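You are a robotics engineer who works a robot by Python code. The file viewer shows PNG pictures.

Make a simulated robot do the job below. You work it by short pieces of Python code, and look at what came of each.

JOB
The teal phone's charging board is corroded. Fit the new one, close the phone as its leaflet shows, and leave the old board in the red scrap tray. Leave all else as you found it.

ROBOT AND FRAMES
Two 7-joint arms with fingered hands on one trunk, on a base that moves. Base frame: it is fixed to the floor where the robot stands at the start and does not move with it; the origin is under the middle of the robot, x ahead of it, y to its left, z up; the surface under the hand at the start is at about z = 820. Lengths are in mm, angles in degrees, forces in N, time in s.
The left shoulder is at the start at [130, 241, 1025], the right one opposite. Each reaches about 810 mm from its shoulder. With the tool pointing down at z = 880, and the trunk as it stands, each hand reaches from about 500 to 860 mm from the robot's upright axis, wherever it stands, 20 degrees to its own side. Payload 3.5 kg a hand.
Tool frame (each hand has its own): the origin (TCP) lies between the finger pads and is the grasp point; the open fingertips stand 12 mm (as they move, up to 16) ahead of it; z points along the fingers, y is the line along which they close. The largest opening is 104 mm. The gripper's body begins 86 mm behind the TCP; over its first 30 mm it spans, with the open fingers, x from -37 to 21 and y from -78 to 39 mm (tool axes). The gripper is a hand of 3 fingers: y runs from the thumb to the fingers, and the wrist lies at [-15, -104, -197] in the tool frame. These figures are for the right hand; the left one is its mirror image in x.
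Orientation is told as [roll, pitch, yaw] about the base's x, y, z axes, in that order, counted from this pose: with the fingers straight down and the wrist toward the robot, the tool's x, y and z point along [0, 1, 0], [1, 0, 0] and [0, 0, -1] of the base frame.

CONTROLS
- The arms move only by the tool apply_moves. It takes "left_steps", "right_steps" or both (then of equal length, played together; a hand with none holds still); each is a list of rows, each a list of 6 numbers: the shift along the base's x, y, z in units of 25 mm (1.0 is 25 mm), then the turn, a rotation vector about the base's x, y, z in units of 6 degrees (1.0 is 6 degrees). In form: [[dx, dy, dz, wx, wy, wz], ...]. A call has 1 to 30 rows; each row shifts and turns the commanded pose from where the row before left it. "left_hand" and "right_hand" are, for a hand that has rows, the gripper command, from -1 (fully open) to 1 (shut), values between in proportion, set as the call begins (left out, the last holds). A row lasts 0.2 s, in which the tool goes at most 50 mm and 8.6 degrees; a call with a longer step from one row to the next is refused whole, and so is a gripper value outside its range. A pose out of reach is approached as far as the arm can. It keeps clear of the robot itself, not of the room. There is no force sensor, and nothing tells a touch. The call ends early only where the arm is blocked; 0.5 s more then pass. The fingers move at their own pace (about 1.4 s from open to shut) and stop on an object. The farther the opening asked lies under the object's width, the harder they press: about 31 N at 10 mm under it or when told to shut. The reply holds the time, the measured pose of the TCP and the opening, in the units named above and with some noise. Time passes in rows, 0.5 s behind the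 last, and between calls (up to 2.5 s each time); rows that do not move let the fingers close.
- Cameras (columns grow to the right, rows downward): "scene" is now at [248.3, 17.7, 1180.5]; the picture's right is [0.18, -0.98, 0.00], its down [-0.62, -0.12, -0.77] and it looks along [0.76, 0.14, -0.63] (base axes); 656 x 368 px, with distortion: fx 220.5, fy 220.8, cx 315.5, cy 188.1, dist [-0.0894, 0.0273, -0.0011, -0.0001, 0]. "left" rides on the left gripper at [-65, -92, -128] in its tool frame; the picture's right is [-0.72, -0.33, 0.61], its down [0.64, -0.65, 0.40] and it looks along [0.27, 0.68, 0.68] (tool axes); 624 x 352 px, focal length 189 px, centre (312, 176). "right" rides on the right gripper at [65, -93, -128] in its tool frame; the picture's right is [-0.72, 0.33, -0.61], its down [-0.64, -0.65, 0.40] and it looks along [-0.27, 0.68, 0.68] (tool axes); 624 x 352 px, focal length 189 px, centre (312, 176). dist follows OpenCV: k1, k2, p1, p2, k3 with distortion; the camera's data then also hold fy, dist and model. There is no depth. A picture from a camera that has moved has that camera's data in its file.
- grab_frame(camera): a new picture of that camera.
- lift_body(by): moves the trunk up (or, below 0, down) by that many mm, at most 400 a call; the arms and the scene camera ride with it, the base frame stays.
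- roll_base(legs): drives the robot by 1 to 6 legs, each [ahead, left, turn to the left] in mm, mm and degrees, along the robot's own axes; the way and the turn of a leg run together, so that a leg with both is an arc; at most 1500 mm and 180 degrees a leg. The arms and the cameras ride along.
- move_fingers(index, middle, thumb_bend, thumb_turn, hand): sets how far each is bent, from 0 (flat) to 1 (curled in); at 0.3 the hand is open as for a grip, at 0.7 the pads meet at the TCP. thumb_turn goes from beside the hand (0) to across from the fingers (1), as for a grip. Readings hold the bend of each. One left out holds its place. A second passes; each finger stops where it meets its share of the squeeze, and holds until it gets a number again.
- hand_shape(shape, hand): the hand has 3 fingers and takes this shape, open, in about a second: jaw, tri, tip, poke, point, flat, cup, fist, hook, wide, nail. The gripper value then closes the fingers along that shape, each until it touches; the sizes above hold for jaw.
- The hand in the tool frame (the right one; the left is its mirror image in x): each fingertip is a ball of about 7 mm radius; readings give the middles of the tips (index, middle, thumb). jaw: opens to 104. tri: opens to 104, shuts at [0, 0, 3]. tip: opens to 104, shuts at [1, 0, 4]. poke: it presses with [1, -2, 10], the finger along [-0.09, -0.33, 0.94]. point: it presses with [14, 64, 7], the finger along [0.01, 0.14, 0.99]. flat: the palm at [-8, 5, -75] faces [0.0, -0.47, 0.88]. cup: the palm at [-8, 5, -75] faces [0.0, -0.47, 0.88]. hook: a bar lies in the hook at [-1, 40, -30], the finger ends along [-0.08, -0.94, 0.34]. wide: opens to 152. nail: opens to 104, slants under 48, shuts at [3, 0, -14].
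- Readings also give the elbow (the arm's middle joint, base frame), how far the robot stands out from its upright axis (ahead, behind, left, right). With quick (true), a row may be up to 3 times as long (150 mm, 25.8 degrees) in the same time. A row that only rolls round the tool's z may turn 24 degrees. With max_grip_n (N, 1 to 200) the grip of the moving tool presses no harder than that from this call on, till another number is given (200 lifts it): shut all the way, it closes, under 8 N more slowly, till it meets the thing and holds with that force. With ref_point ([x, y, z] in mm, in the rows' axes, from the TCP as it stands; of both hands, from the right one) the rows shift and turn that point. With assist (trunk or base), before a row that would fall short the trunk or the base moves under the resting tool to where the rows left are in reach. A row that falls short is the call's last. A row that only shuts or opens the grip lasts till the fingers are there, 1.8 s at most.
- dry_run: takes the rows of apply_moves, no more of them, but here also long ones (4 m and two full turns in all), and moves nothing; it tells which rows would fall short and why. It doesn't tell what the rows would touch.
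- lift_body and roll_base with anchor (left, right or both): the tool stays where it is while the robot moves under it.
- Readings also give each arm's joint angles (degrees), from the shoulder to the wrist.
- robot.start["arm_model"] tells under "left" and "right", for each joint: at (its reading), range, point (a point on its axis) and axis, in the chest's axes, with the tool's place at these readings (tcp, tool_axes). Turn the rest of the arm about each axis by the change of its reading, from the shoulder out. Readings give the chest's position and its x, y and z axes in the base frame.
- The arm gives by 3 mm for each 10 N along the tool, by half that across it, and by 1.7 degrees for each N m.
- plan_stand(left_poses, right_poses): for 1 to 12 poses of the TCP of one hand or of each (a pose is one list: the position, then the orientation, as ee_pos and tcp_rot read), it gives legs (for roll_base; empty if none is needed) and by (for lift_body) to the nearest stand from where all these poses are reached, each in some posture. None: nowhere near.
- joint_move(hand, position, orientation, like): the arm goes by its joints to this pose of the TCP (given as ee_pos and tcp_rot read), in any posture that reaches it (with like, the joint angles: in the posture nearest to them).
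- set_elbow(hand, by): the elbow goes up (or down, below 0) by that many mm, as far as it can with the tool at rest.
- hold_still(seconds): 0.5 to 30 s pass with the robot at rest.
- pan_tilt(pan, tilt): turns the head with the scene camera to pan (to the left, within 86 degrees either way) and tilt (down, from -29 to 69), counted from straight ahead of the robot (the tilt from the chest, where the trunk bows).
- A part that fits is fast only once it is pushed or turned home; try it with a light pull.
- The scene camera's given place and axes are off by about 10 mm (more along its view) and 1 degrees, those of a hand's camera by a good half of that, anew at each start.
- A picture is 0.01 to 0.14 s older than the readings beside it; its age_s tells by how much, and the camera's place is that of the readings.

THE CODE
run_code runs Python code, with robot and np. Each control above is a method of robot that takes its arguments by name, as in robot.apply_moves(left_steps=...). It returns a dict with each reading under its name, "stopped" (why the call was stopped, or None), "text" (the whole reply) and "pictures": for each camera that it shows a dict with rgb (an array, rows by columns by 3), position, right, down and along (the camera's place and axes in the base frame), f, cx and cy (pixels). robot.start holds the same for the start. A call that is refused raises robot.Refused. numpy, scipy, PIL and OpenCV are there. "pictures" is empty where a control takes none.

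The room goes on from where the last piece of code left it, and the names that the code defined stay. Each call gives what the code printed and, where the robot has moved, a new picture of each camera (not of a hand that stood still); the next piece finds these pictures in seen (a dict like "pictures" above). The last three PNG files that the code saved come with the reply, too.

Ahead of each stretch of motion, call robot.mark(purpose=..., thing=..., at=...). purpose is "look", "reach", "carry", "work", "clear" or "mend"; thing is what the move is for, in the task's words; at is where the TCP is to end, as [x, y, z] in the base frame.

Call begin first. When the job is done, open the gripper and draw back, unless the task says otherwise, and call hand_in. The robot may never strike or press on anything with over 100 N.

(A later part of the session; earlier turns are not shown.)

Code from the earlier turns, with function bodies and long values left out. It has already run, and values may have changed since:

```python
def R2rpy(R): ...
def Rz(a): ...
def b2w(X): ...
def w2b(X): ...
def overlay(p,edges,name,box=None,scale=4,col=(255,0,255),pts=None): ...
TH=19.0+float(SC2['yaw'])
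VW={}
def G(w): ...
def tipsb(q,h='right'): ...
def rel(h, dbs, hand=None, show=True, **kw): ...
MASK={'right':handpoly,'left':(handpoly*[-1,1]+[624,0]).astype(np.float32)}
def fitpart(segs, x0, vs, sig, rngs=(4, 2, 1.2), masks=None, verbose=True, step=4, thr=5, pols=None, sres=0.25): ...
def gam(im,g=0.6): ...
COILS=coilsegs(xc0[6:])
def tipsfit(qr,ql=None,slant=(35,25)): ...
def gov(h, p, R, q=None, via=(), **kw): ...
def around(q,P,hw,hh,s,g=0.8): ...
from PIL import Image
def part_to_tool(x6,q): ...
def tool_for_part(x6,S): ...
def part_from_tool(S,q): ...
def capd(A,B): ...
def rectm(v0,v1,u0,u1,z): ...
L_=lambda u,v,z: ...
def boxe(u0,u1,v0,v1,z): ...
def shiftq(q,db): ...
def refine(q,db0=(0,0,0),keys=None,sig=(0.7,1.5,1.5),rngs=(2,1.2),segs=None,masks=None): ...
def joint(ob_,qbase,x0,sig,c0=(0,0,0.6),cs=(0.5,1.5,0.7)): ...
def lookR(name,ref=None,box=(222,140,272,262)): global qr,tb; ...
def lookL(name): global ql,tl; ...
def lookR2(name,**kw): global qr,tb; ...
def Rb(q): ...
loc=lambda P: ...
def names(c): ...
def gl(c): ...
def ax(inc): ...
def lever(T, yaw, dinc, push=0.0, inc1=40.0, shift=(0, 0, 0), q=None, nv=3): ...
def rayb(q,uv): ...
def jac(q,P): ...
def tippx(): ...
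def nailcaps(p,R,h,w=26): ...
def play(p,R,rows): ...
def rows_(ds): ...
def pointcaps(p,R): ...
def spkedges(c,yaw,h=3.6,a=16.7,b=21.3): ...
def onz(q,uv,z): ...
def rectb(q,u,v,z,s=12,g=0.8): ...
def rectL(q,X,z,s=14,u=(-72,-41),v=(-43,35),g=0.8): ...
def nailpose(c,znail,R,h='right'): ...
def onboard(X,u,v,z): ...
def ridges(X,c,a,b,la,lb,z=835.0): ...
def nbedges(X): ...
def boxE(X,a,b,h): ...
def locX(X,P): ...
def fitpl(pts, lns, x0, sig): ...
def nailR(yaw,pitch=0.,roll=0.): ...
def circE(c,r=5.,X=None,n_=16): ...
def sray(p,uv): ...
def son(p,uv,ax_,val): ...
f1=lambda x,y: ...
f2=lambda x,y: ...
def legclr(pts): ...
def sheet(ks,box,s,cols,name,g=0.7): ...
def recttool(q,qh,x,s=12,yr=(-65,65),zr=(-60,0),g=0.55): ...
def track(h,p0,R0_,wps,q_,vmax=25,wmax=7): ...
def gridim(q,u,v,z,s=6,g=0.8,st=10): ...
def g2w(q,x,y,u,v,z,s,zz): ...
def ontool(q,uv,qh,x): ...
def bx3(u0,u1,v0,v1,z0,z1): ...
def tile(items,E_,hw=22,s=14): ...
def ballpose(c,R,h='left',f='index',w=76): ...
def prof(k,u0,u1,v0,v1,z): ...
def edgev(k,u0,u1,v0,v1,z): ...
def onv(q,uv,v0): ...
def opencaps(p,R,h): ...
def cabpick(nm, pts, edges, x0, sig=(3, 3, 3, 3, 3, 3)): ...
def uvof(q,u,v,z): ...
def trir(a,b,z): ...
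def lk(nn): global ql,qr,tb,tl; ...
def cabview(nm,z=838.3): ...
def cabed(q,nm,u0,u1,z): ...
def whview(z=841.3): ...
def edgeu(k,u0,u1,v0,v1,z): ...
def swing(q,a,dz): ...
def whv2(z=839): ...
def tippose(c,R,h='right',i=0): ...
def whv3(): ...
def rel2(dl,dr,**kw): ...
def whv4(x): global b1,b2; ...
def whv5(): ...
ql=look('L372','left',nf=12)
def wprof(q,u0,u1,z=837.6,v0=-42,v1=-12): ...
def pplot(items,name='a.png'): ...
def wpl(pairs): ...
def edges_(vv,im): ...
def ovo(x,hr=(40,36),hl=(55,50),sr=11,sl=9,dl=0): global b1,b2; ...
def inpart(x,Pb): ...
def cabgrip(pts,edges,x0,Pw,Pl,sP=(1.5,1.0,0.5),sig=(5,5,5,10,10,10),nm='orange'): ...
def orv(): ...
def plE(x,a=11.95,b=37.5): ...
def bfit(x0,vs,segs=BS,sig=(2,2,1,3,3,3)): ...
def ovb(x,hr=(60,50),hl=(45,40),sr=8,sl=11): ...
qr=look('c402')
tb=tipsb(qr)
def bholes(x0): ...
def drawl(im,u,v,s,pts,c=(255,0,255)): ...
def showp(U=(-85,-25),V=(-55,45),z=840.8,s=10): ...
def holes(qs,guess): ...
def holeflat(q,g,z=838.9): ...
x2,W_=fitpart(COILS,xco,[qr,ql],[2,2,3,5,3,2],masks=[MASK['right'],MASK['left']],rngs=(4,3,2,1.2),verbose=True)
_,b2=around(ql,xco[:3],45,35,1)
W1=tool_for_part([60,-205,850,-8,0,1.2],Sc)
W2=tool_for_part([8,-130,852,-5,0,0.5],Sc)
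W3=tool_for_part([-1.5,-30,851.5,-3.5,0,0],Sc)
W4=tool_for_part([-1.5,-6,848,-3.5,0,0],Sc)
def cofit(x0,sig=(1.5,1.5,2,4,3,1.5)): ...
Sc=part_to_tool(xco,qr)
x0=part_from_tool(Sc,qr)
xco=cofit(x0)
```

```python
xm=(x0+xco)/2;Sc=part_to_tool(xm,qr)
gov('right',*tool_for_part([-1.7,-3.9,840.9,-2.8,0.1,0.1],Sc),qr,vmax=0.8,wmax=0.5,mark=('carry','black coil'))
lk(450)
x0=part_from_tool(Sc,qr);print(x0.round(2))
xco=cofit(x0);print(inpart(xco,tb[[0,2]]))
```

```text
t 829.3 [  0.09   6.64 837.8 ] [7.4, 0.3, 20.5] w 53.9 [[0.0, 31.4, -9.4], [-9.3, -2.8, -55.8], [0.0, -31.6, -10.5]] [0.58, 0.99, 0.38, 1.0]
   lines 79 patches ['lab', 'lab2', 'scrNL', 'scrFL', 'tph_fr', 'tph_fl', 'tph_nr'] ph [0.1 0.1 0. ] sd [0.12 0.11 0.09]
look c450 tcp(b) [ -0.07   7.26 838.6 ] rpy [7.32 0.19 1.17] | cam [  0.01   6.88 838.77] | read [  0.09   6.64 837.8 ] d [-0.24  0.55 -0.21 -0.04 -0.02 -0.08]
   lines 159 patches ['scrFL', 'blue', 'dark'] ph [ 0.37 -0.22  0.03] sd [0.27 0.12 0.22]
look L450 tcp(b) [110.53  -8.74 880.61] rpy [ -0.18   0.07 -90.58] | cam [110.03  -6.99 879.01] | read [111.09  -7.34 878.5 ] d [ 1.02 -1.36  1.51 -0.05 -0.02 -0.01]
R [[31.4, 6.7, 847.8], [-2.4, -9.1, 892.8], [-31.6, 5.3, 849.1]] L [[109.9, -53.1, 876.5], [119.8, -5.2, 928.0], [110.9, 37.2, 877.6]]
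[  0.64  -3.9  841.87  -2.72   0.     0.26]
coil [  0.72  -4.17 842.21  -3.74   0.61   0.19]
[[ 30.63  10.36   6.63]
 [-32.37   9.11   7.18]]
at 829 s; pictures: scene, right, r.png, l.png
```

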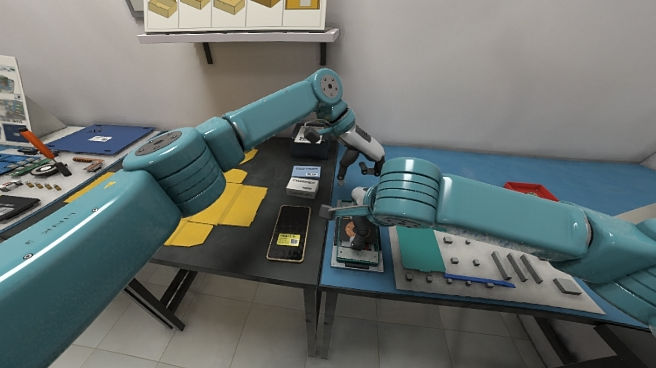

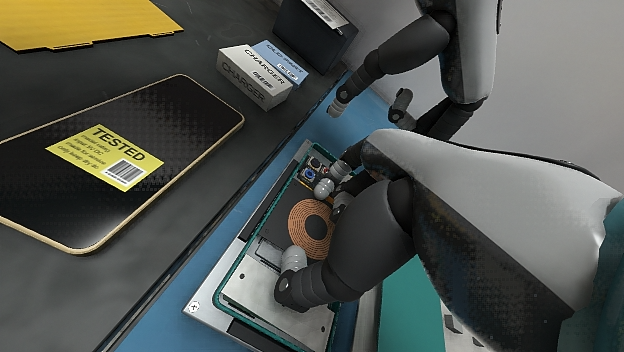

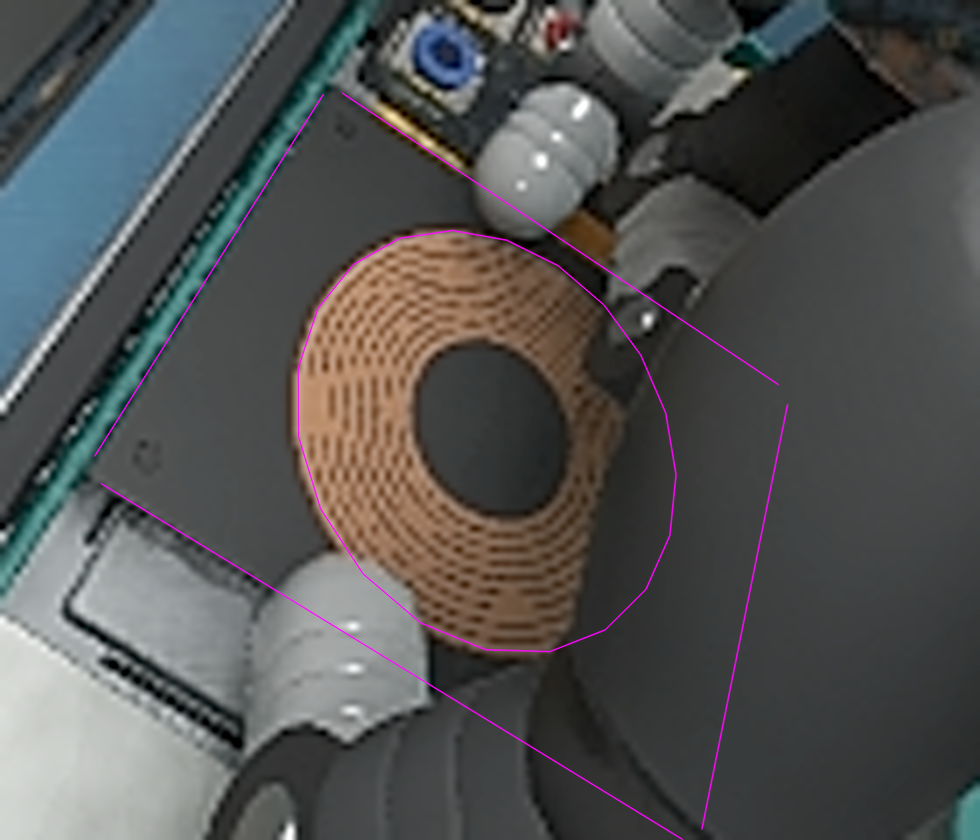

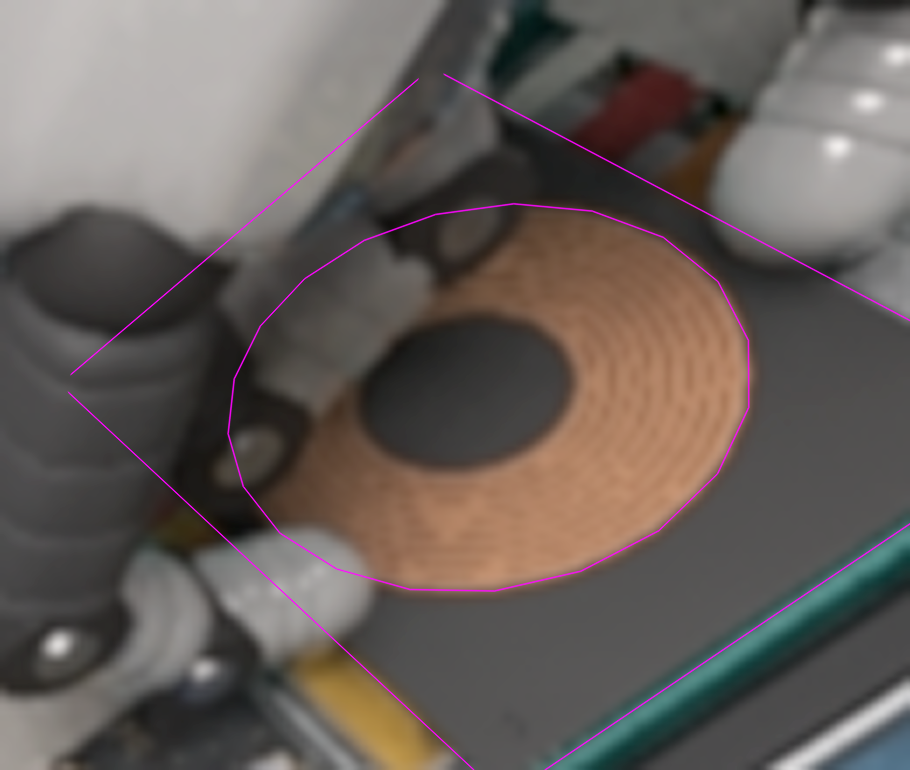

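```python
xm=(x0+xco)/2;Sc=part_to_tool(xm,qr)
gov('right',*tool_for_part([-0.8,-3.8,839.5,-1.3,0.3,0.1],Sc),qr,vmax=0.9,wmax=0.6,mark=('carry','black coil'))
lk(451)
x0=part_from_tool(Sc,qr);print(x0.round(2))
xco=cofit(x0);print(inpart(xco,tb[[0,2]]))
```

```text
t 830.5 [ -2.74   7.63 835.5 ] [9.2, -0.1, 20.5] w 53.9 [[-0.3, 29.8, -10.0], [-9.3, -2.8, -55.8], [0.0, -31.6, -10.5]] [0.58, 0.99, 0.38, 1.0]
   lines 80 patches ['lab', 'lab2', 'scrNL', 'scrFL', 'tph_fr', 'tph_fl', 'tph_nr'] ph [0.1 0.1 0. ] sd [0.12 0.1  0.09]
look c451 tcp(b) [ -2.81   7.52 835.78] rpy [ 9.05 -0.05  1.13] | cam [ -2.81   9.65 835.11] | read [ -2.74   7.63 835.5 ] d [ 0.7  -1.9   0.66  0.   -0.01 -0.08]
   lines 163 patches ['scrFL', 'blue', 'dark'] ph [ 0.36 -0.22  0.03] sd [0.27 0.11 0.22]
look L451 tcp(b) [110.54  -8.74 880.58] rpy [ -0.18   0.09 -90.57] | cam [110.04  -6.98 879.  ] | read [111.09  -7.34 878.5 ] d [ 1.04 -1.41  1.52 -0.04 -0.01 -0.  ]
R [[27.0, 6.2, 845.6], [-5.3, -10.5, 889.4], [-34.4, 5.2, 846.1]] L [[109.9, -53.1, 876.4], [119.8, -5.2, 928.0], [110.9, 37.2, 877.5]]
[ -2.07  -3.87 838.88  -1.49   0.09   0.2 ]
coil [ -2.16  -4.   838.55  -1.    -0.62   0.38]
[[ 29.31   9.92   6.95]
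 [-32.08   9.31   8.08]]
at 831 s; pictures: scene, r.png, l.png
```

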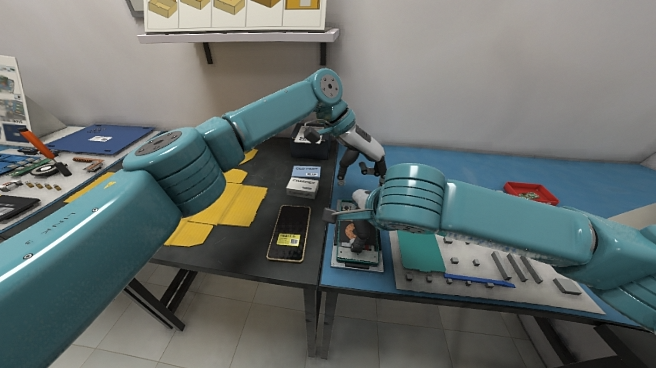

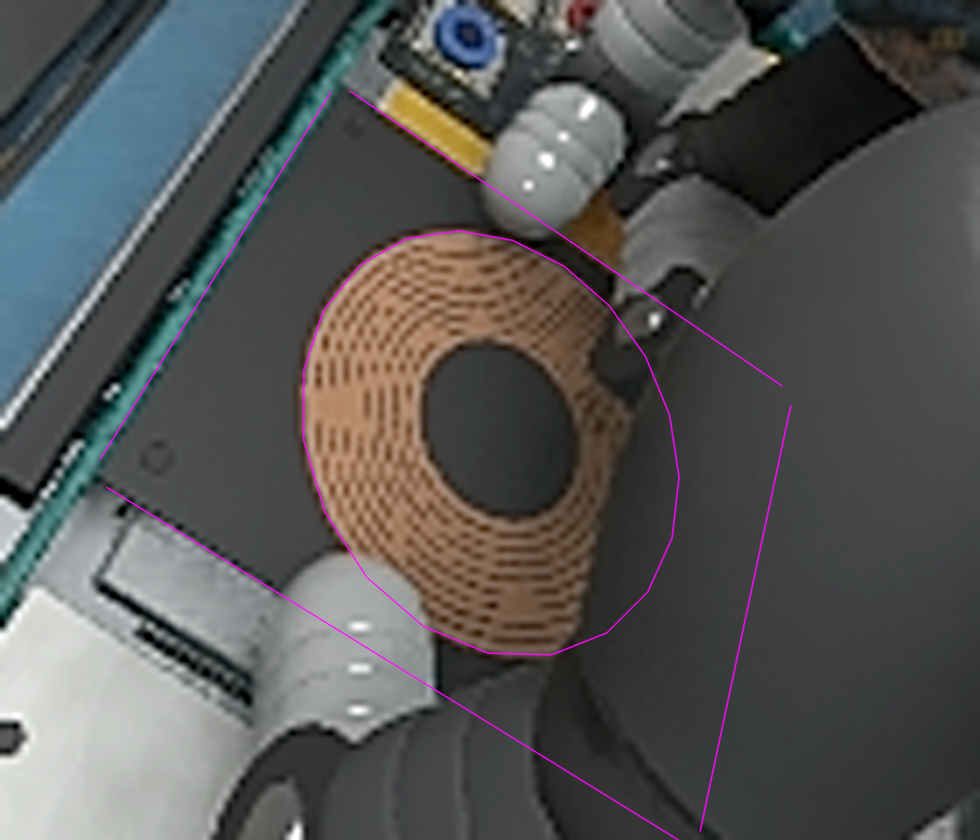

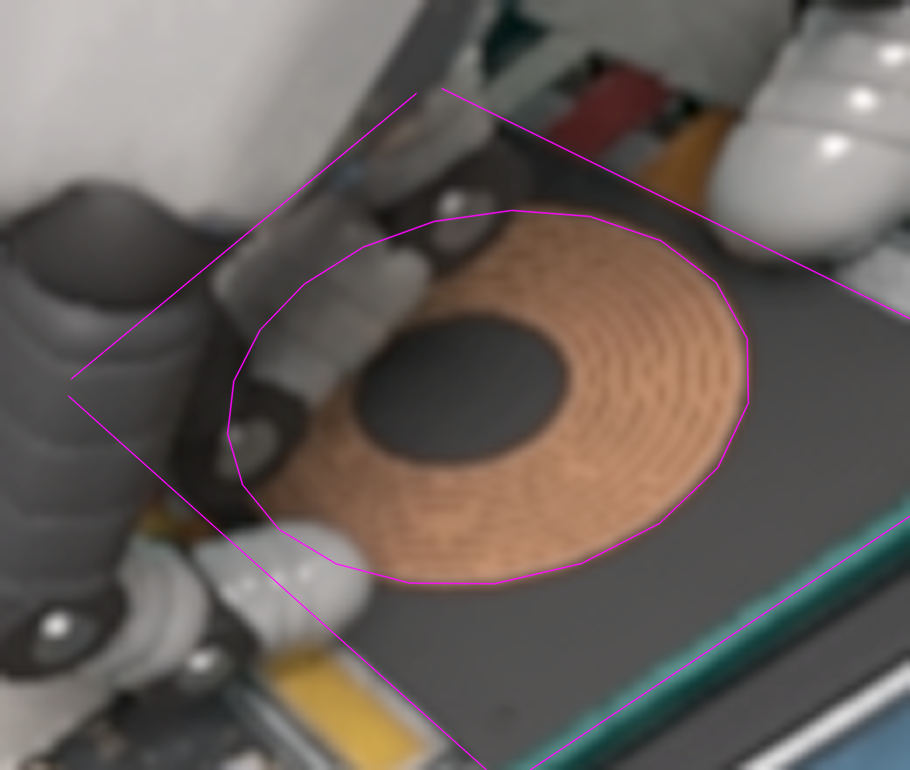

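```python
robot.mark(purpose='clear',thing='black coil',at=[float(x) for x in qr['tcp']+[0,0,11]])
rel('right',[(0,0,0),(0,0,1.5),(0,0,4),(0,0,5.5)],hand=G(58))
lk(452)
xco=cofit([-2,-3.9,838.5,0,0,0.2],sig=(1.5,1.5,1,2,2,1.5))
```

```text
t 832.4 stop None [ -1.8    6.67 846.2 ] [9.2, -0.1, 20.5] w 58.4 [[0.1, 36.4, -5.6], [-9.5, -3.9, -46.8], [0.3, -37.0, -8.0]]
   lines 79 patches ['lab', 'lab2', 'scrNL', 'scrFL', 'tph_fr', 'tph_fl', 'tph_nr'] ph [0.1 0.1 0. ] sd [0.13 0.12 0.1 ]
look c452 tcp(b) [ -2.46   6.86 847.61] rpy [ 8.98 -0.12  1.18] | cam [ -2.41   7.56 848.24] | read [ -1.8    6.67 846.2 ] d [ 0.13 -0.67 -0.67 -0.   -0.02 -0.  ]
   lines 154 patches ['scrFL', 'blue', 'dark'] ph [ 0.26 -0.23  0.04] sd [0.26 0.11 0.22]
look L452 tcp(b) [110.47  -8.74 880.61] rpy [ -0.16   0.08 -90.57] | cam [110.06  -6.98 879.01] | read [111.06  -7.43 878.6 ] d [ 0.93 -1.44  1.53 -0.04 -0.02 -0.  ]
R [[33.9, 6.8, 853.2], [-6.1, -9.9, 892.3], [-39.4, 5.1, 855.5]] L [[109.8, -53.1, 876.4], [119.7, -5.2, 928.0], [110.8, 37.2, 877.6]]
coil [ -0.97  -5.17 838.23  -0.5    0.27  -0.41]
at 833 s; pictures: scene, right, r.png, l.png
```

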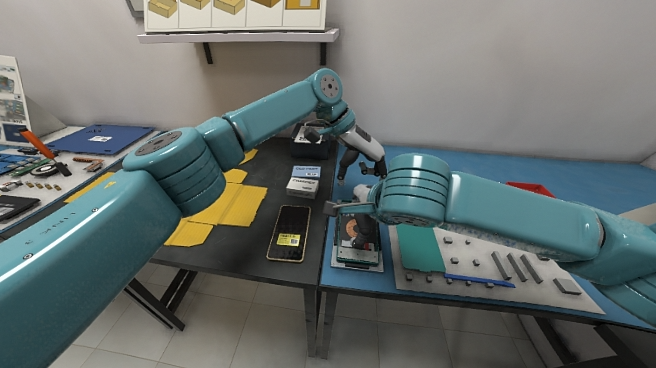

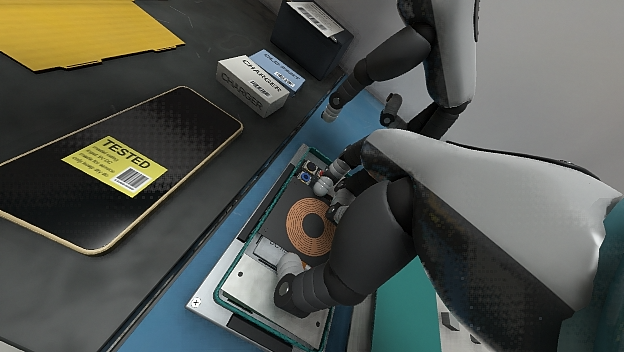

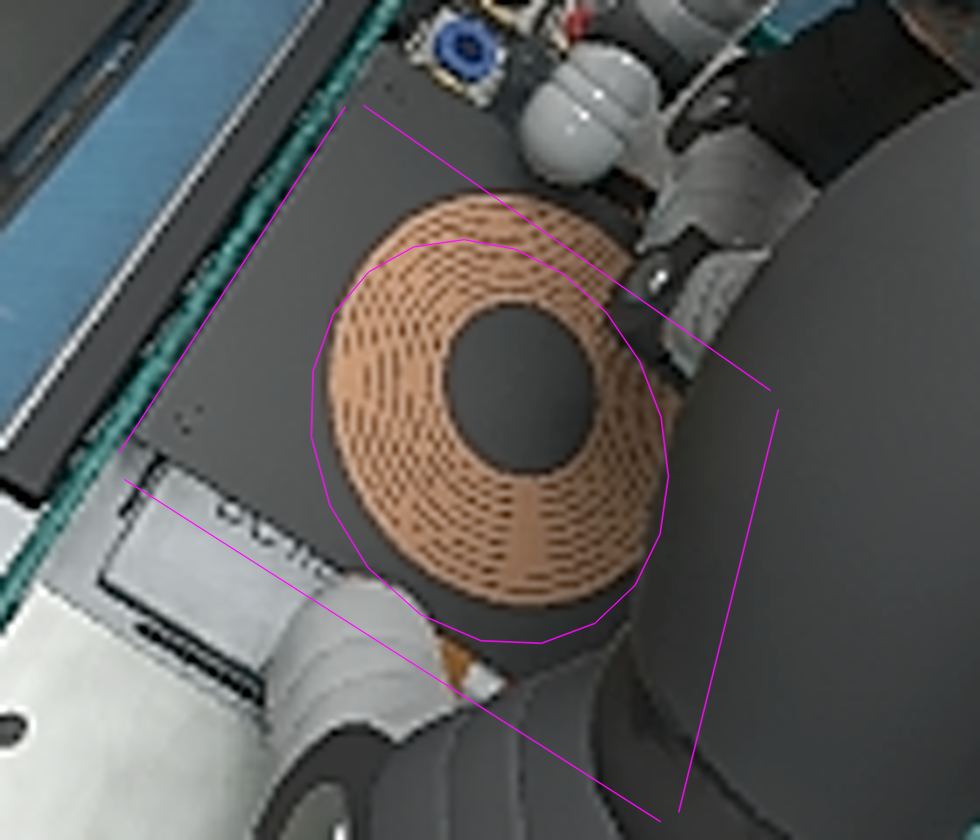

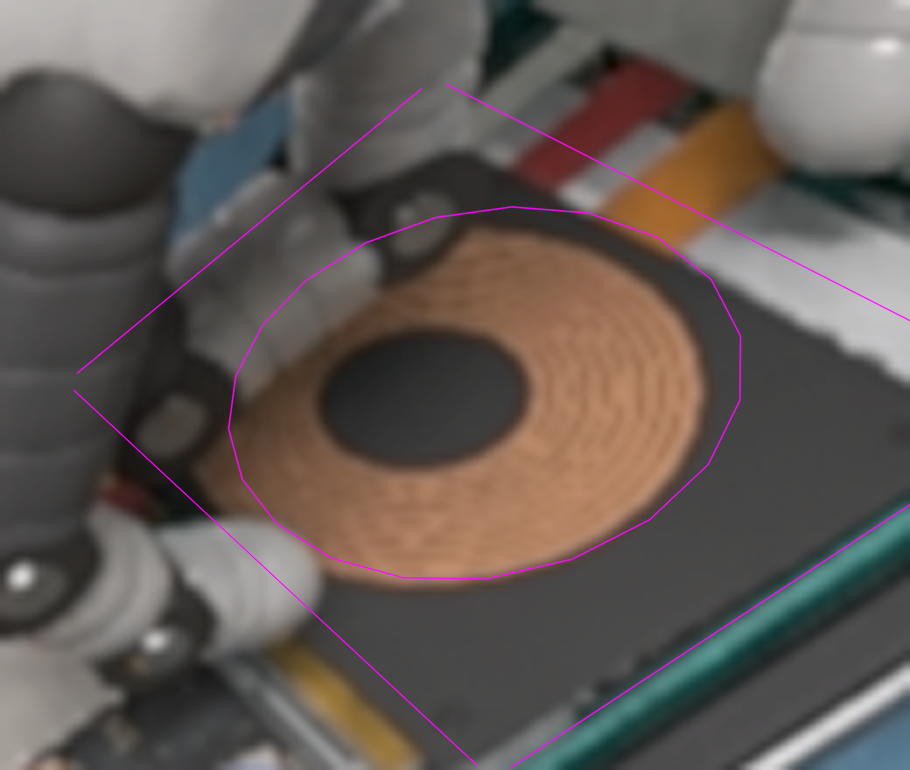

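```python
for g in ([3.5,-5.5,839.5,-2,0,0],[3,-6,840,-3,-1,0]):
    x=cofit(g,sig=(3,3,2,4,4,3));x=cofit(x,sig=(3,3,2,4,4,3))
xco=x
```

```text
coil [  3.65  -5.42 838.93  -3.17  -1.34   0.03]
coil [  3.64  -5.42 838.94  -3.17  -1.37   0.04]
coil [  3.42  -5.12 841.7   -1.56  -8.06   0.1 ]
coil [  3.46  -4.93 842.11  -1.53  -8.77   0.28]
at 833 s; pictures: r.png, l.png
```

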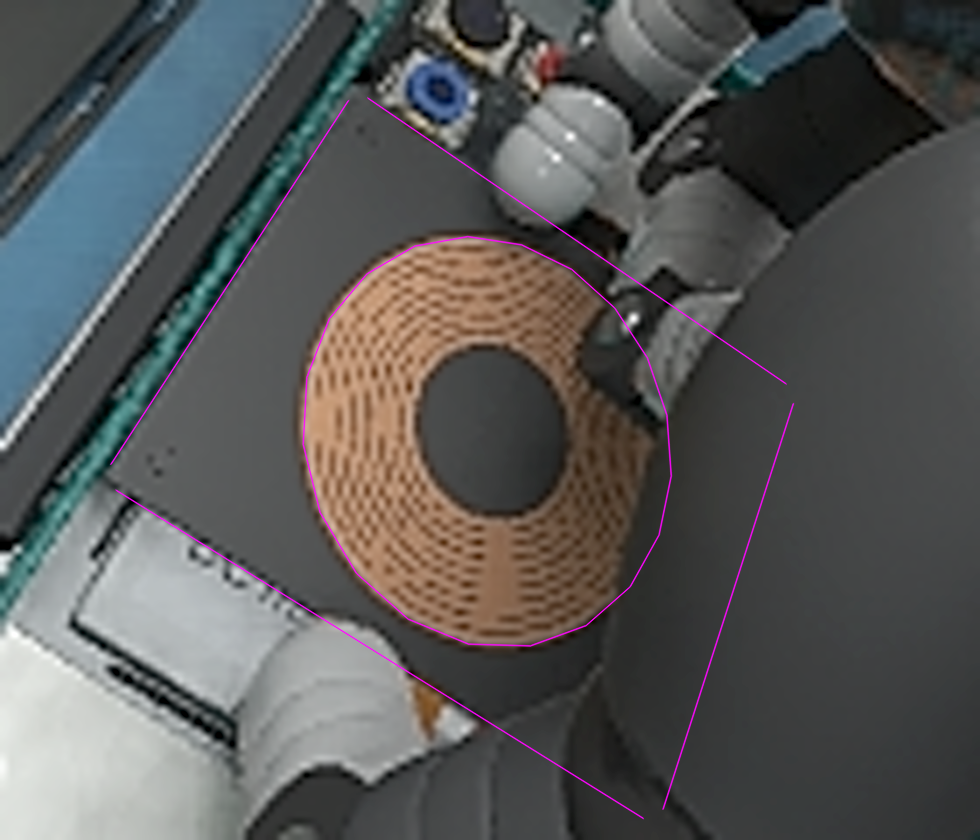

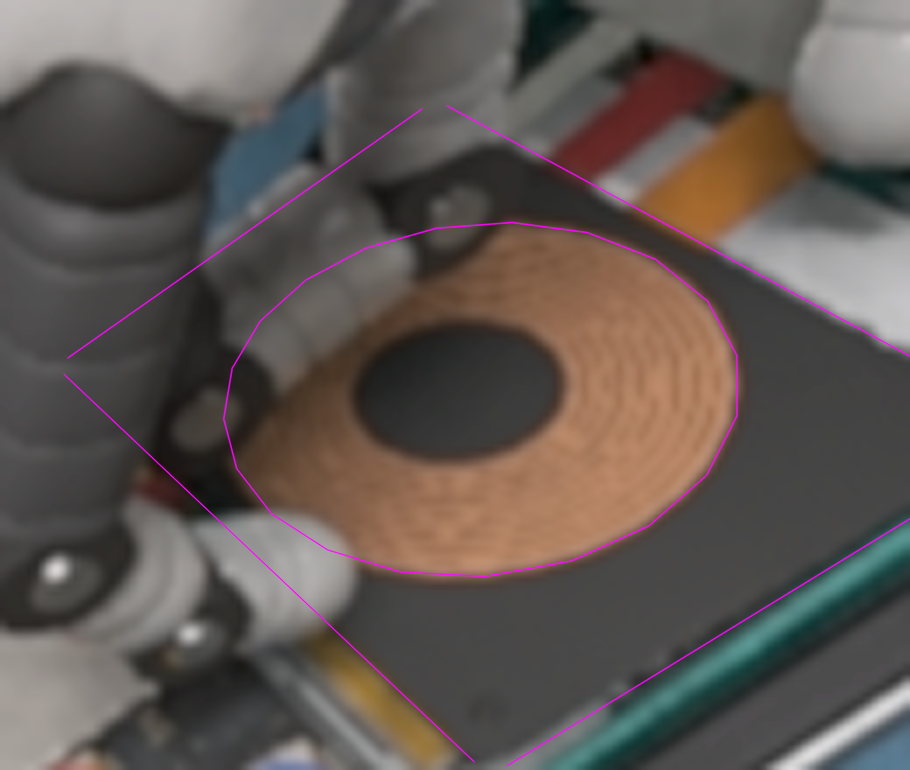

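```python
offi=np.array([0.1,36.4,-6.5]);c=w2b(qr['tcp']+qr['Rt']@offi);print(c,inpart(xco,c[None]))
RR=nailR(1.0,2.0,8)
print(R2rpy(Rz(-TH)@RR))
p1=b2w(c+[-2.5,0.8,-3.0])-RR@offi;p2=b2w(c+[-4.2,0.9,-6.3])-RR@offi
print(w2b(p2+RR@np.array([0.3,-37,-8])))
gov('right',p2,RR,qr,via=[(p1,RR)],vmax=2,wmax=1.5,mark=('mend','black coil'))
lk(453)
xco=cofit([-0.7,-4.1,839.2,-1,-2,0.2],sig=(3,3,2,4,4,3));xco=cofit(xco,sig=(3,3,2,4,4,3));print(inpart(xco,tb[[0,2]]))
```

```text
[ 33.94   6.69 854.12] [[32.   11.27  7.53]]
[8. 2. 1.]
[-43.55   6.3  851.9 ]
t 833.8 [ -7.34   8.71 842.1 ] [8.3, 1.9, 20.0] w 58.4 [[-0.6, 35.9, -6.3], [-9.5, -3.9, -46.8], [0.3, -37.0, -8.0]] [0.51, 0.93, 0.38, 1.0]
   lines 80 patches ['lab', 'lab2', 'scrNL', 'scrFL', 'tph_fr', 'tph_fl', 'tph_nr', 'byel'] ph [-0.78  0.15 -0.07] sd [0.13 0.11 0.1 ]
look c453 tcp(b) [ -6.94   7.99 841.79] rpy [8.24 2.   0.67] | cam [ -6.65   9.16 842.6 ] | read [ -7.34   8.71 842.1 ] d [ 0.02 -0.99 -0.88 -0.07 -0.04 -0.03]
   lines 158 patches ['scrFL', 'blue', 'dark'] ph [ 0.33 -0.22  0.03] sd [0.26 0.11 0.22]
look L453 tcp(b) [110.48  -8.77 880.6 ] rpy [ -0.17   0.09 -90.57] | cam [110.01  -7.08 879.01] | read [111.06  -7.43 878.5 ] d [ 0.96 -1.37  1.53 -0.03 -0.01  0.01]
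R [[29.2, 6.9, 846.7], [-9.1, -8.1, 886.9], [-43.6, 6.7, 851.0]] L [[109.8, -53.2, 876.4], [119.8, -5.2, 928.0], [110.8, 37.1, 877.6]]
coil [ -1.73  -4.39 838.07  -0.16  -2.19  -0.22]
coil [ -1.73  -4.39 838.07  -0.15  -2.2   -0.23]
[[ 31.17  11.41   7.46]
 [-41.41  10.9   14.6 ]]
at 834 s; pictures: scene, right, r.png, l.png
```

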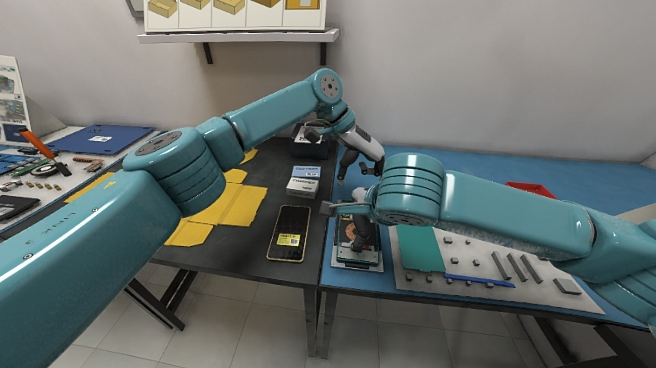

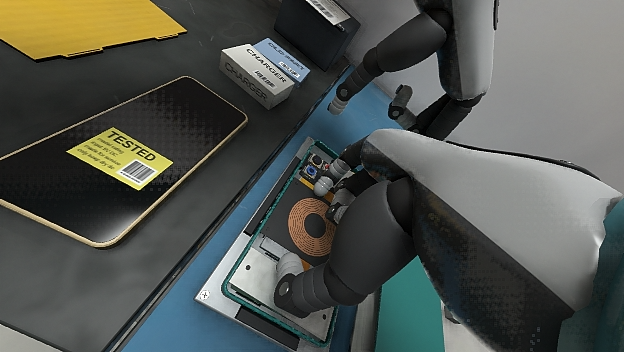

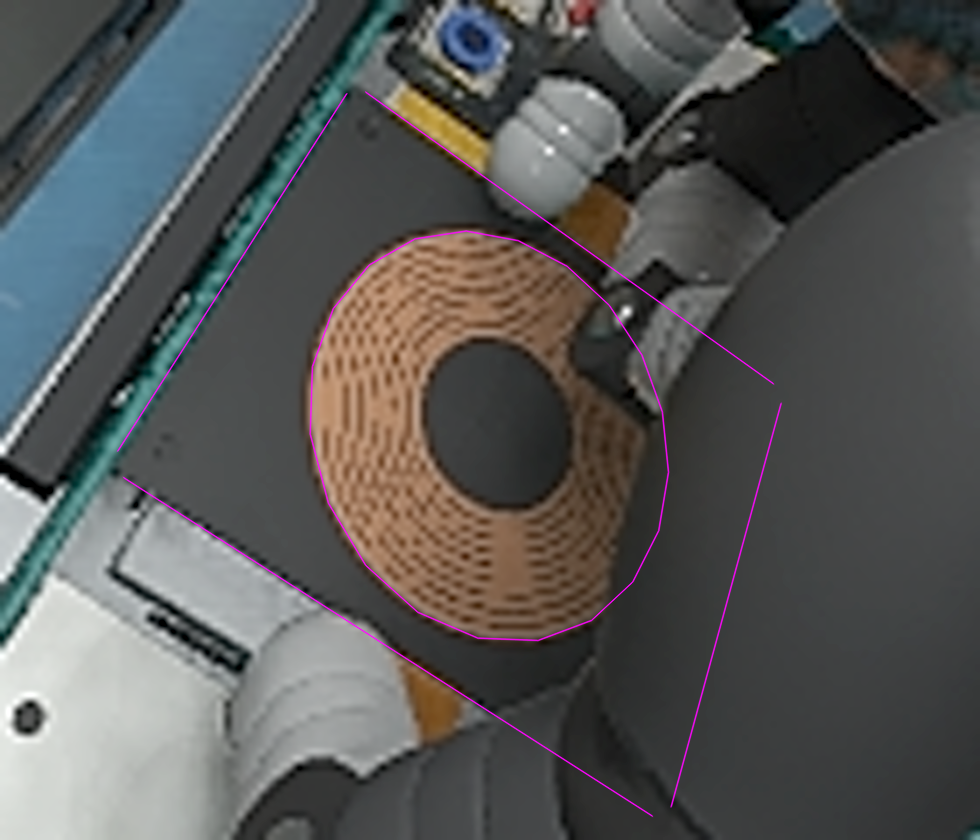

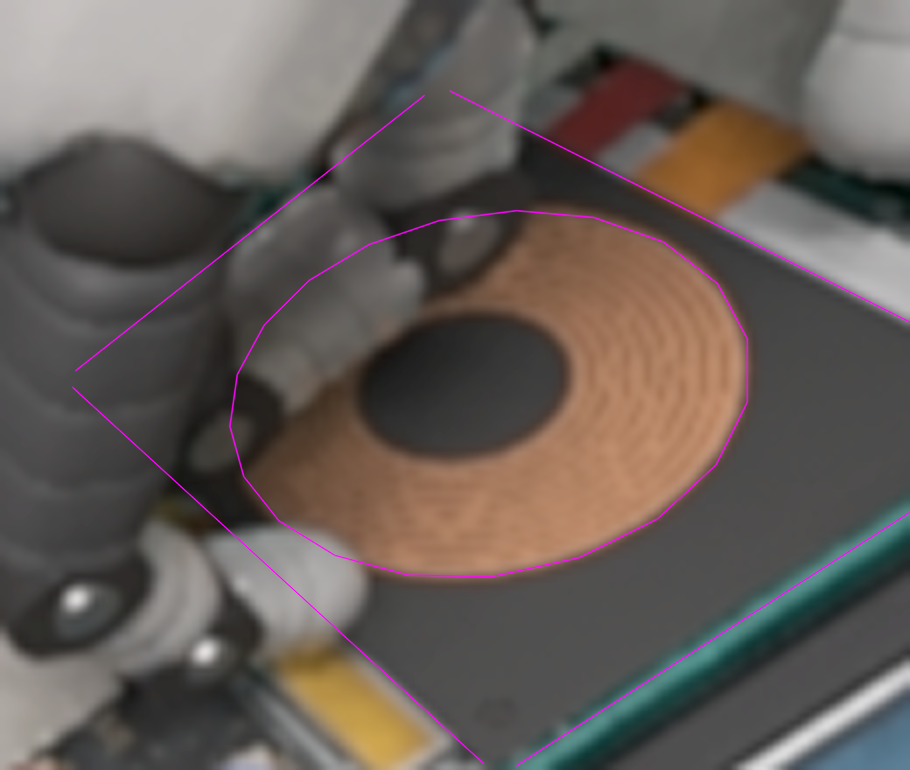

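```python
A=nailcaps(qr['tcp'],qr['Rt'],'right',58);A2=nailcaps(qr['tcp']+Rz(TH)@np.array([5,0,10.]),qr['Rt'],'right',58)
for yw in (-90,-105,-120,-135):
  for pt in (3,12,22):
    out=[]
    for c in [(-10,25,846),(0,25,846),(8,26,846)]:
        R_=nailR(yw,pt);B=opencaps(ballpose(c,R_),R_,'left');out.append((capd(A,B),capd(A2,B)[0]))
    print(yw,pt,[(float(a[0]),a[1],a[2],float(b)) for a,b in out])
```

```text
-90 3 [(-3.6, 3, 1, -1.1), (-8.7, 3, 1, -9.9), (-8.2, 3, 1, -13.1)]
-90 12 [(-6.9, 7, 7, -8.3), (-13.5, 3, 1, -11.9), (-13.6, 3, 1, -18.8)]
-90 22 [(-24.1, 7, 7, -26.4), (-23.3, 7, 7, -26.5), (-21.4, 7, 7, -25.3)]
-105 3 [(1.4, 3, 1, -1.6), (-5.4, 3, 1, -3.6), (-6.7, 3, 1, -9.0)]
-105 12 [(-9.1, 7, 7, -10.8), (-8.7, 7, 7, -11.0), (-11.8, 3, 1, -11.3)]
-105 22 [(-25.8, 7, 7, -28.2), (-25.1, 7, 7, -28.4), (-23.3, 7, 7, -27.3)]
-120 3 [(0.9, 7, 7, -6.9), (-0.6, 3, 1, 0.3), (-3.2, 3, 1, -2.7)]
-120 12 [(-12.1, 7, 7, -13.9), (-11.4, 7, 7, -14.1), (-8.8, 7, 7, -12.2)]
-120 22 [(-27.2, 7, 7, -29.4), (-26.5, 7, 7, -29.6), (-24.8, 7, 7, -28.6)]
-135 3 [(-4.5, 7, 7, -10.2), (-2.0, 7, 7, -4.8), (0.1, 2, 4, -1.3)]
-135 12 [(-15.4, 7, 7, -17.6), (-14.6, 7, 7, -17.6), (-11.7, 7, 7, -15.4)]
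-135 22 [(-28.0, 7, 7, -29.9), (-27.2, 7, 7, -30.3), (-25.7, 7, 7, -29.3)]
at 834 s; pictures: none, as the robot has not moved
```

```python
robot.mark(purpose='clear',thing='black coil',at=[float(x) for x in qr['tcp']+Rz(TH)@np.array([5,12,-0.8])])
rel('right',[(0,1.5,-0.5),(0.7,2.5,-0.3),(1.0,2.5,0),(1.3,2.5,0),(2,3,0)])
lk(454)
xco=cofit([-1,-4.1,838.5,0,-0.5,0.2],sig=(3,3,2,4,4,3));xco=cofit(xco,sig=(3,3,2,4,4,3));print(inpart(xco,tb[[0,2]]))
```

```text
t 835.1 stop None [ -1.49  20.01 841.9 ] [8.3, 2.0, 20.1] w 58.4 [[-0.6, 35.9, -6.3], [-9.5, -3.9, -46.8], [0.3, -37.0, -8.0]]
   lines 70 patches ['lab', 'lab2', 'scrNL', 'scrFL', 'tph_fr', 'tph_fl', 'tph_nr'] ph [0.1 0.1 0. ] sd [0.13 0.11 0.11]
look c454 tcp(b) [ -3.17  19.8  841.54] rpy [8.2  2.   0.72] | cam [ -3.56  21.08 842.54] | read [ -1.49  20.01 841.9 ] d [ 0.83 -0.98 -0.98 -0.05  0.01  0.01]
   lines 148 patches ['scrFL', 'blue', 'dark'] ph [ 0.29 -0.34  0.04] sd [0.26 0.11 0.21]
look L454 tcp(b) [110.51  -8.7  880.54] rpy [ -0.17   0.08 -90.57] | cam [110.04  -6.97 879.  ] | read [111.09  -7.34 878.5 ] d [ 0.97 -1.37  1.46 -0.04 -0.02 -0.01]
R [[32.9, 18.8, 846.4], [-5.3, 3.7, 886.6], [-39.9, 18.5, 850.8]] L [[109.9, -53.1, 876.4], [119.8, -5.2, 927.9], [110.9, 37.2, 877.5]]
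coil [ -2.08  -4.27 837.99  -1.71  -0.44   0.53]
coil [ -2.08  -4.27 837.98  -1.73  -0.46   0.54]
[[ 35.31  22.44   8.85]
 [-37.45  22.71  13.8 ]]
at 835 s; pictures: scene, right, r.png, l.png
```

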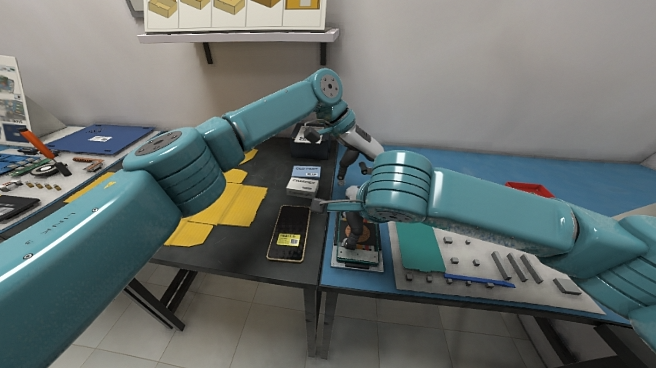

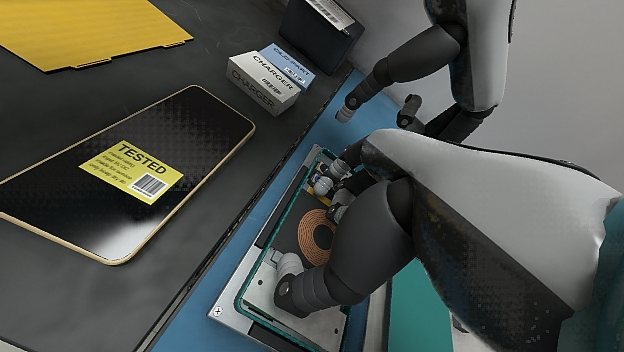

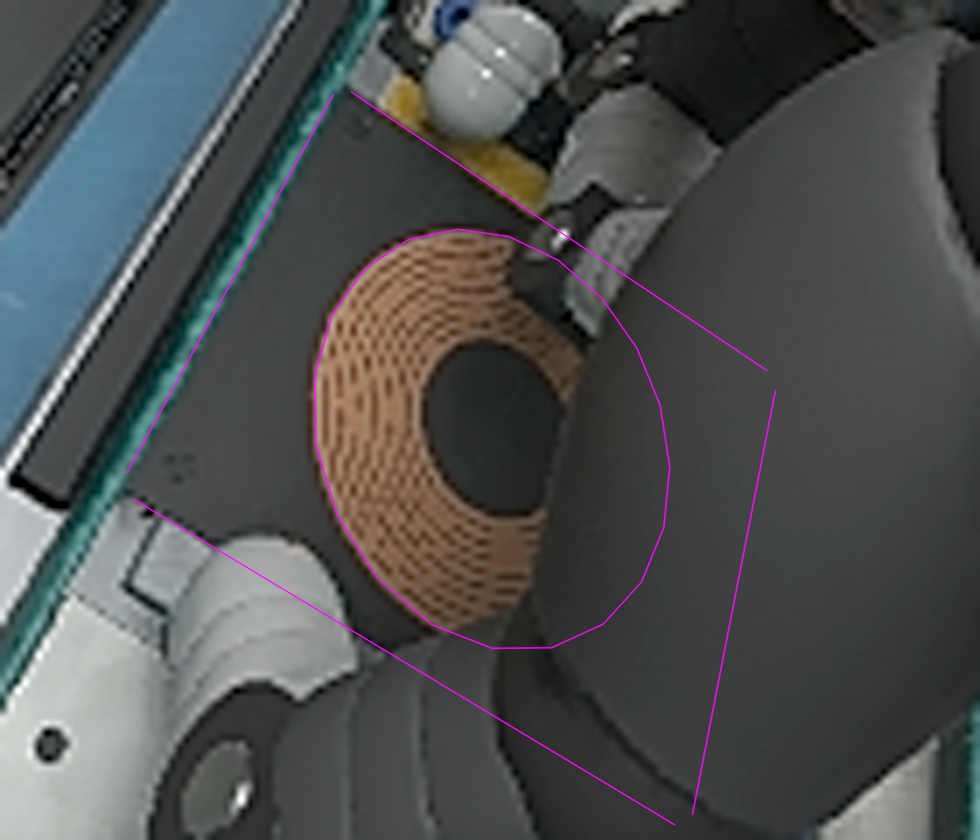

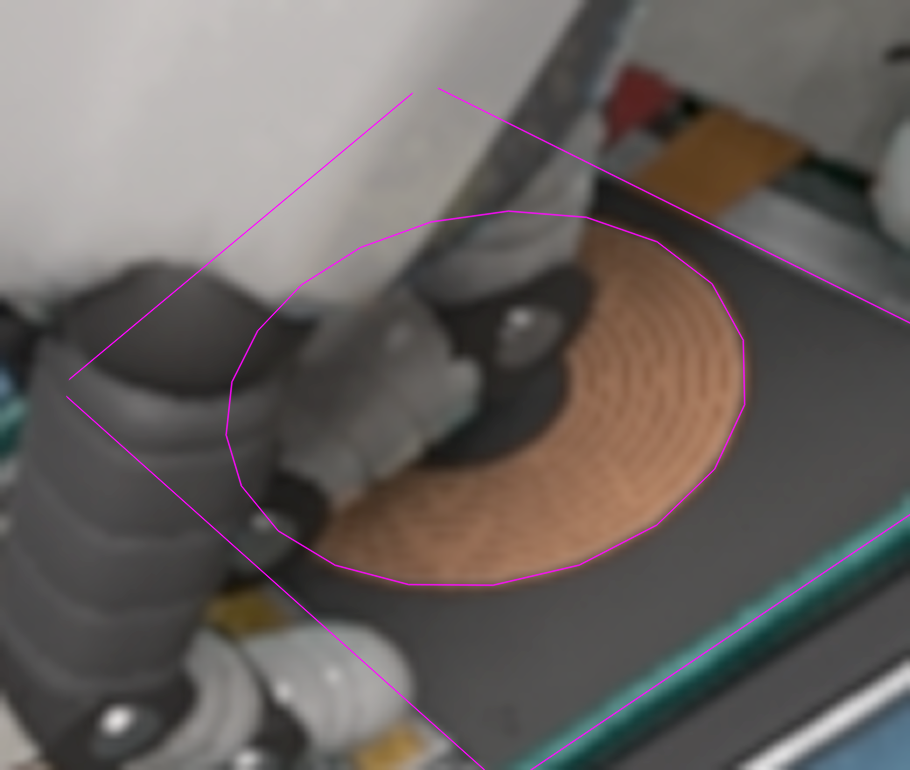

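```python
RR=nailR(0,1,0);offc=np.array([2.8,-1.5,-14.2])
robot.mark(purpose='reach',thing='black coil',at=[float(x) for x in b2w(np.array([-1.8,-4,855.]))-RR@offc])
rel('right',[(0.5,0,4),(0,0,6)],show=False)
q0=dict(tcp=qr['tcp']+Rz(TH)@np.array([0.5,0,10.]),Rt=qr['Rt'])
gov('right',b2w(np.array([-1.8,-4,856.]))-RR@offc,RR,q0,via=[(b2w(np.array([-1.8,-2,862.]))-RR@offc,RR)],vmax=6,wmax=3,hand=G(0),max_grip_n=6)
lk(455)
xco=cofit([-2,-4.1,838.4,0,0,0.2],sig=(3,3,2,4,4,3));xco=cofit(xco,sig=(3,3,2,4,4,3))
```

```text
t 837.7 [  0.82  -4.95 841.9 ] [0.3, 1.3, 19.2] w 14.1 [[3.6, 11.3, -12.8], [-9.5, -3.9, -46.8], [2.6, -18.3, -14.4]] [0.74, 0.93, 0.5, 1.0]
   lines 87 patches ['lab', 'scrNL', 'scrFL', 'tph_fr', 'tph_fl', 'blue', 'dark'] ph [-0.28  0.23 -0.04] sd [0.12 0.1  0.1 ]
look c455 tcp(b) [  0.05  -6.08 842.02] rpy [ 0.21  1.37 -0.05] | cam [  0.51  -4.59 842.53] | read [  0.82  -4.95 841.9 ] d [ 0.08 -1.34 -0.54 -0.05 -0.   -0.07]
   lines 163 patches ['scrFL', 'blue', 'dark', 'pcb'] ph [ 0.35 -0.21  0.03] sd [0.26 0.12 0.23]
look L455 tcp(b) [110.44  -8.72 880.49] rpy [ -0.18   0.05 -90.59] | cam [110.05  -6.98 879.01] | read [111.09  -7.34 878.5 ] d [ 0.93 -1.34  1.38 -0.07 -0.02 -0.02]
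R [[11.7, -2.5, 854.6], [-2.7, -15.7, 888.9], [-17.9, -3.5, 856.9]] L [[109.8, -53.1, 876.3], [119.7, -5.2, 927.9], [110.8, 37.2, 877.4]]
coil [ -2.17  -4.27 837.81  -1.65  -0.59   0.34]
coil [ -2.17  -4.27 837.81  -1.65  -0.59   0.34]
at 838 s; pictures: scene, right, r.png, l.png
```

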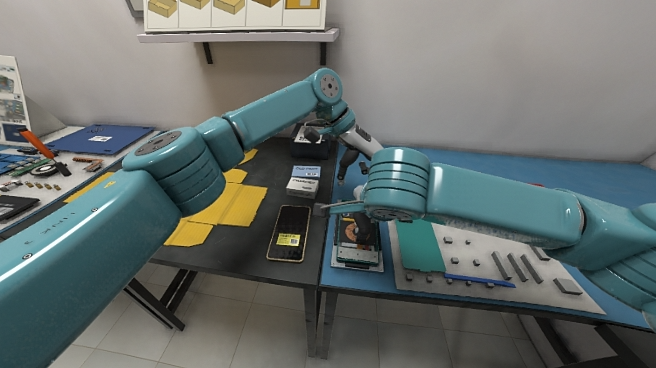

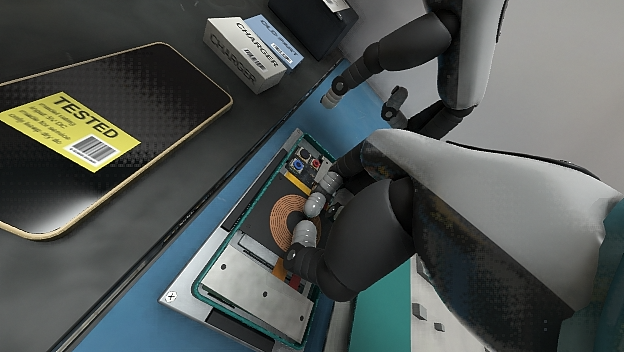

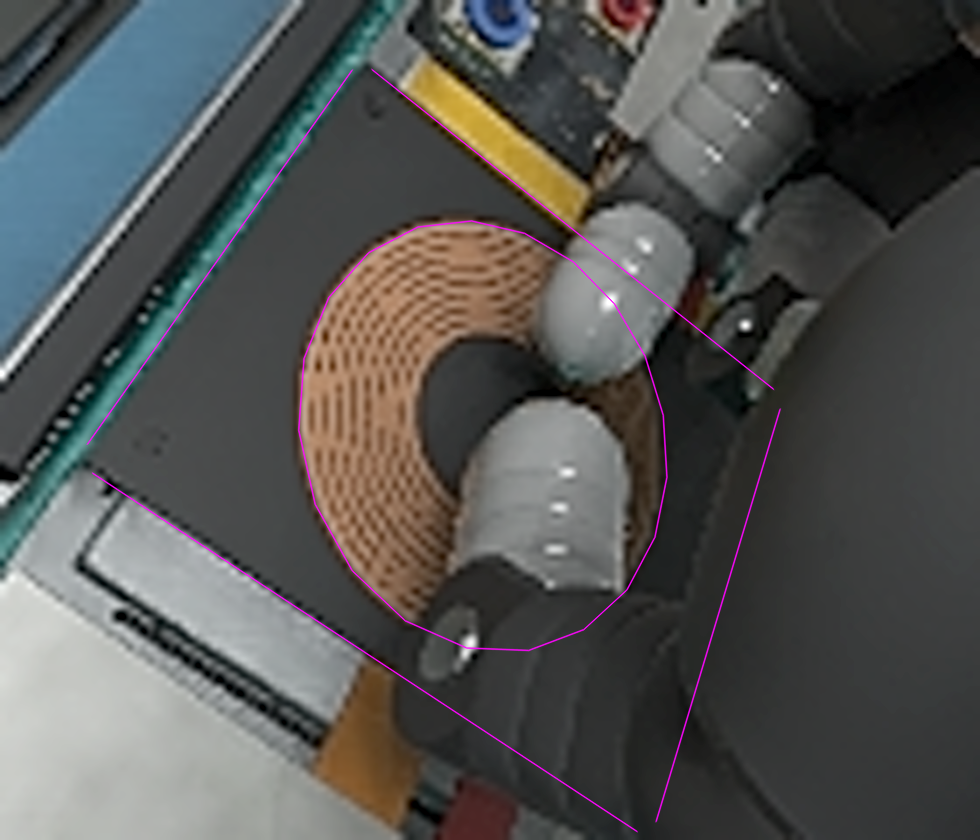

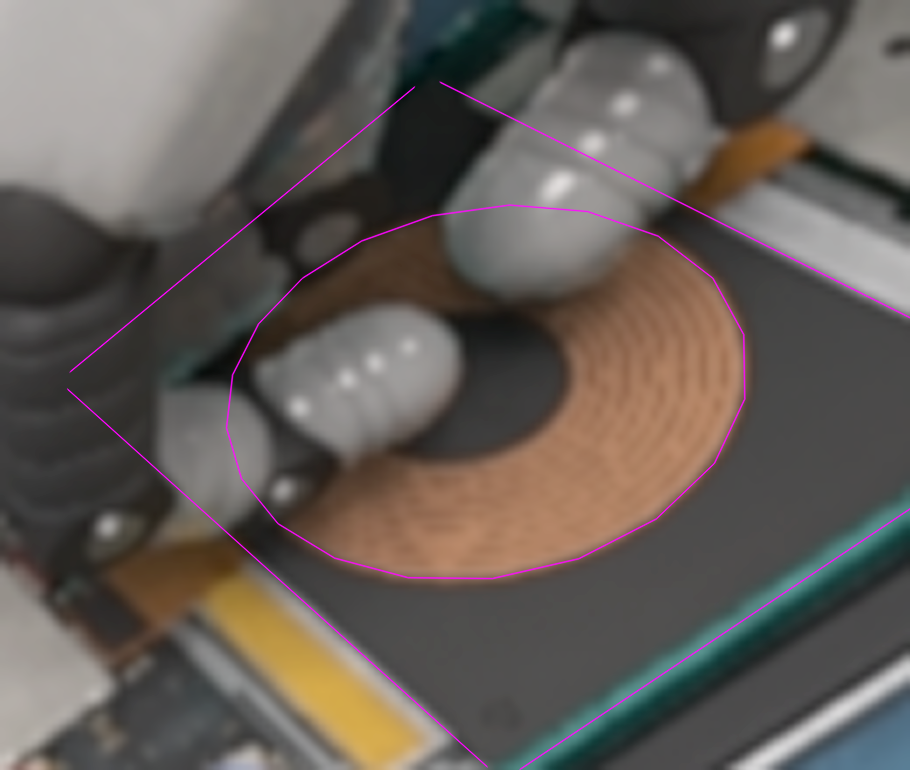

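```python
COILS2=[s for i,s in enumerate(COILS) if i not in (2,3)]
def cofit2(vs,x0=(-1.8,-4,838.45,0,0,0.1),sig=(2,2,1.5,2,2,2)):
    x,W_=fitpart(COILS2,x0,vs,sig,masks=[MASK['right'],MASK['left']],rngs=(3,2,1.2),verbose=False,step=3);print('coil',x);return x
for i in (453,454,455): cofit2([VW['c%d'%i],VW['L%d'%i]])
for i in (50,51,52,53): cofit2([VW['c%d'%i],VW['L%d'%i]])
```

```text
coil [ -1.76  -4.58 838.23  -1.1   -2.09  -0.23]
coil [ -2.09  -4.23 837.63  -0.71  -0.47   0.5 ]
coil [ -2.16  -4.28 837.78  -1.57  -0.49   0.43]
coil [ -1.45  -4.11 838.18  -0.79  -0.04  -0.33]
coil [ -1.25  -4.09 837.95  -0.46  -0.08  -0.15]
coil [ -1.25  -4.08 837.95  -0.55  -0.08  -0.11]
coil [ -1.29  -4.09 837.97  -0.55  -0.08  -0.18]
at 838 s; pictures: none, as the robot has not moved
```

```python
robot.mark(purpose='work',thing='black coil',at=[float(x) for x in qr['tcp']+Rz(TH)@np.array([-3,-0.5,-15.5])])
rel('right',[(-1.5,-0.3,-1.5),(-1.5,-0.2,-2.5),(0,0,-3),(0,0,-2.5),(0,0,-2),(0,0,-2),(0,0,-2),(0,0,0)],hand=G(0),max_grip_n=9)
lk(456)
xco=cofit2([qr,ql]);cofit(xco,sig=(.01,)*6);
```

```text
t 840.0 stop None [ -0.02  -7.94 829.4 ] [0.5, 0.9, 19.2] w 0.0 [[4.7, 2.6, -15.3], [-8.8, -2.9, -58.1], [2.5, -7.5, -14.6]]
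   lines 88 patches ['lab', 'scrNL', 'scrFL', 'tph_fr', 'tph_fl', 'blue', 'dark'] ph [-0.35  0.25 -0.05] sd [0.11 0.09 0.09]
look c456 tcp(b) [ -1.46  -7.59 830.6 ] rpy [ 0.47  0.89 -0.15] | cam [ -1.15  -6.22 830.92] | read [ -0.02  -7.94 829.4 ] d [ 0.16 -1.28 -0.35 -0.05 -0.   -0.01]
   lines 159 patches ['scrFL', 'blue', 'dark', 'pcb', 'byel'] ph [ 0.52 -0.18  0.02] sd [0.27 0.11 0.22]
look L456 tcp(b) [110.14  -8.7  880.79] rpy [ -0.12   0.08 -90.59] | cam [111.62  -7.99 879.16] | read [110.68  -7.3  878.6 ] d [-1.15 -1.2   1.66 -0.02  0.03  0.05]
R [[1.4, -3.0, 845.9], [-3.5, -16.9, 888.7], [-8.7, -5.2, 845.3]] L [[109.5, -53.1, 876.6], [119.4, -5.2, 928.2], [110.5, 37.2, 877.8]]
coil [ -1.15  -4.41 837.39  -0.08  -0.65   0.54]
coil [ -1.15  -4.41 837.39  -0.08  -0.65   0.54]
at 840 s; pictures: scene, right, r.png, l.png
```

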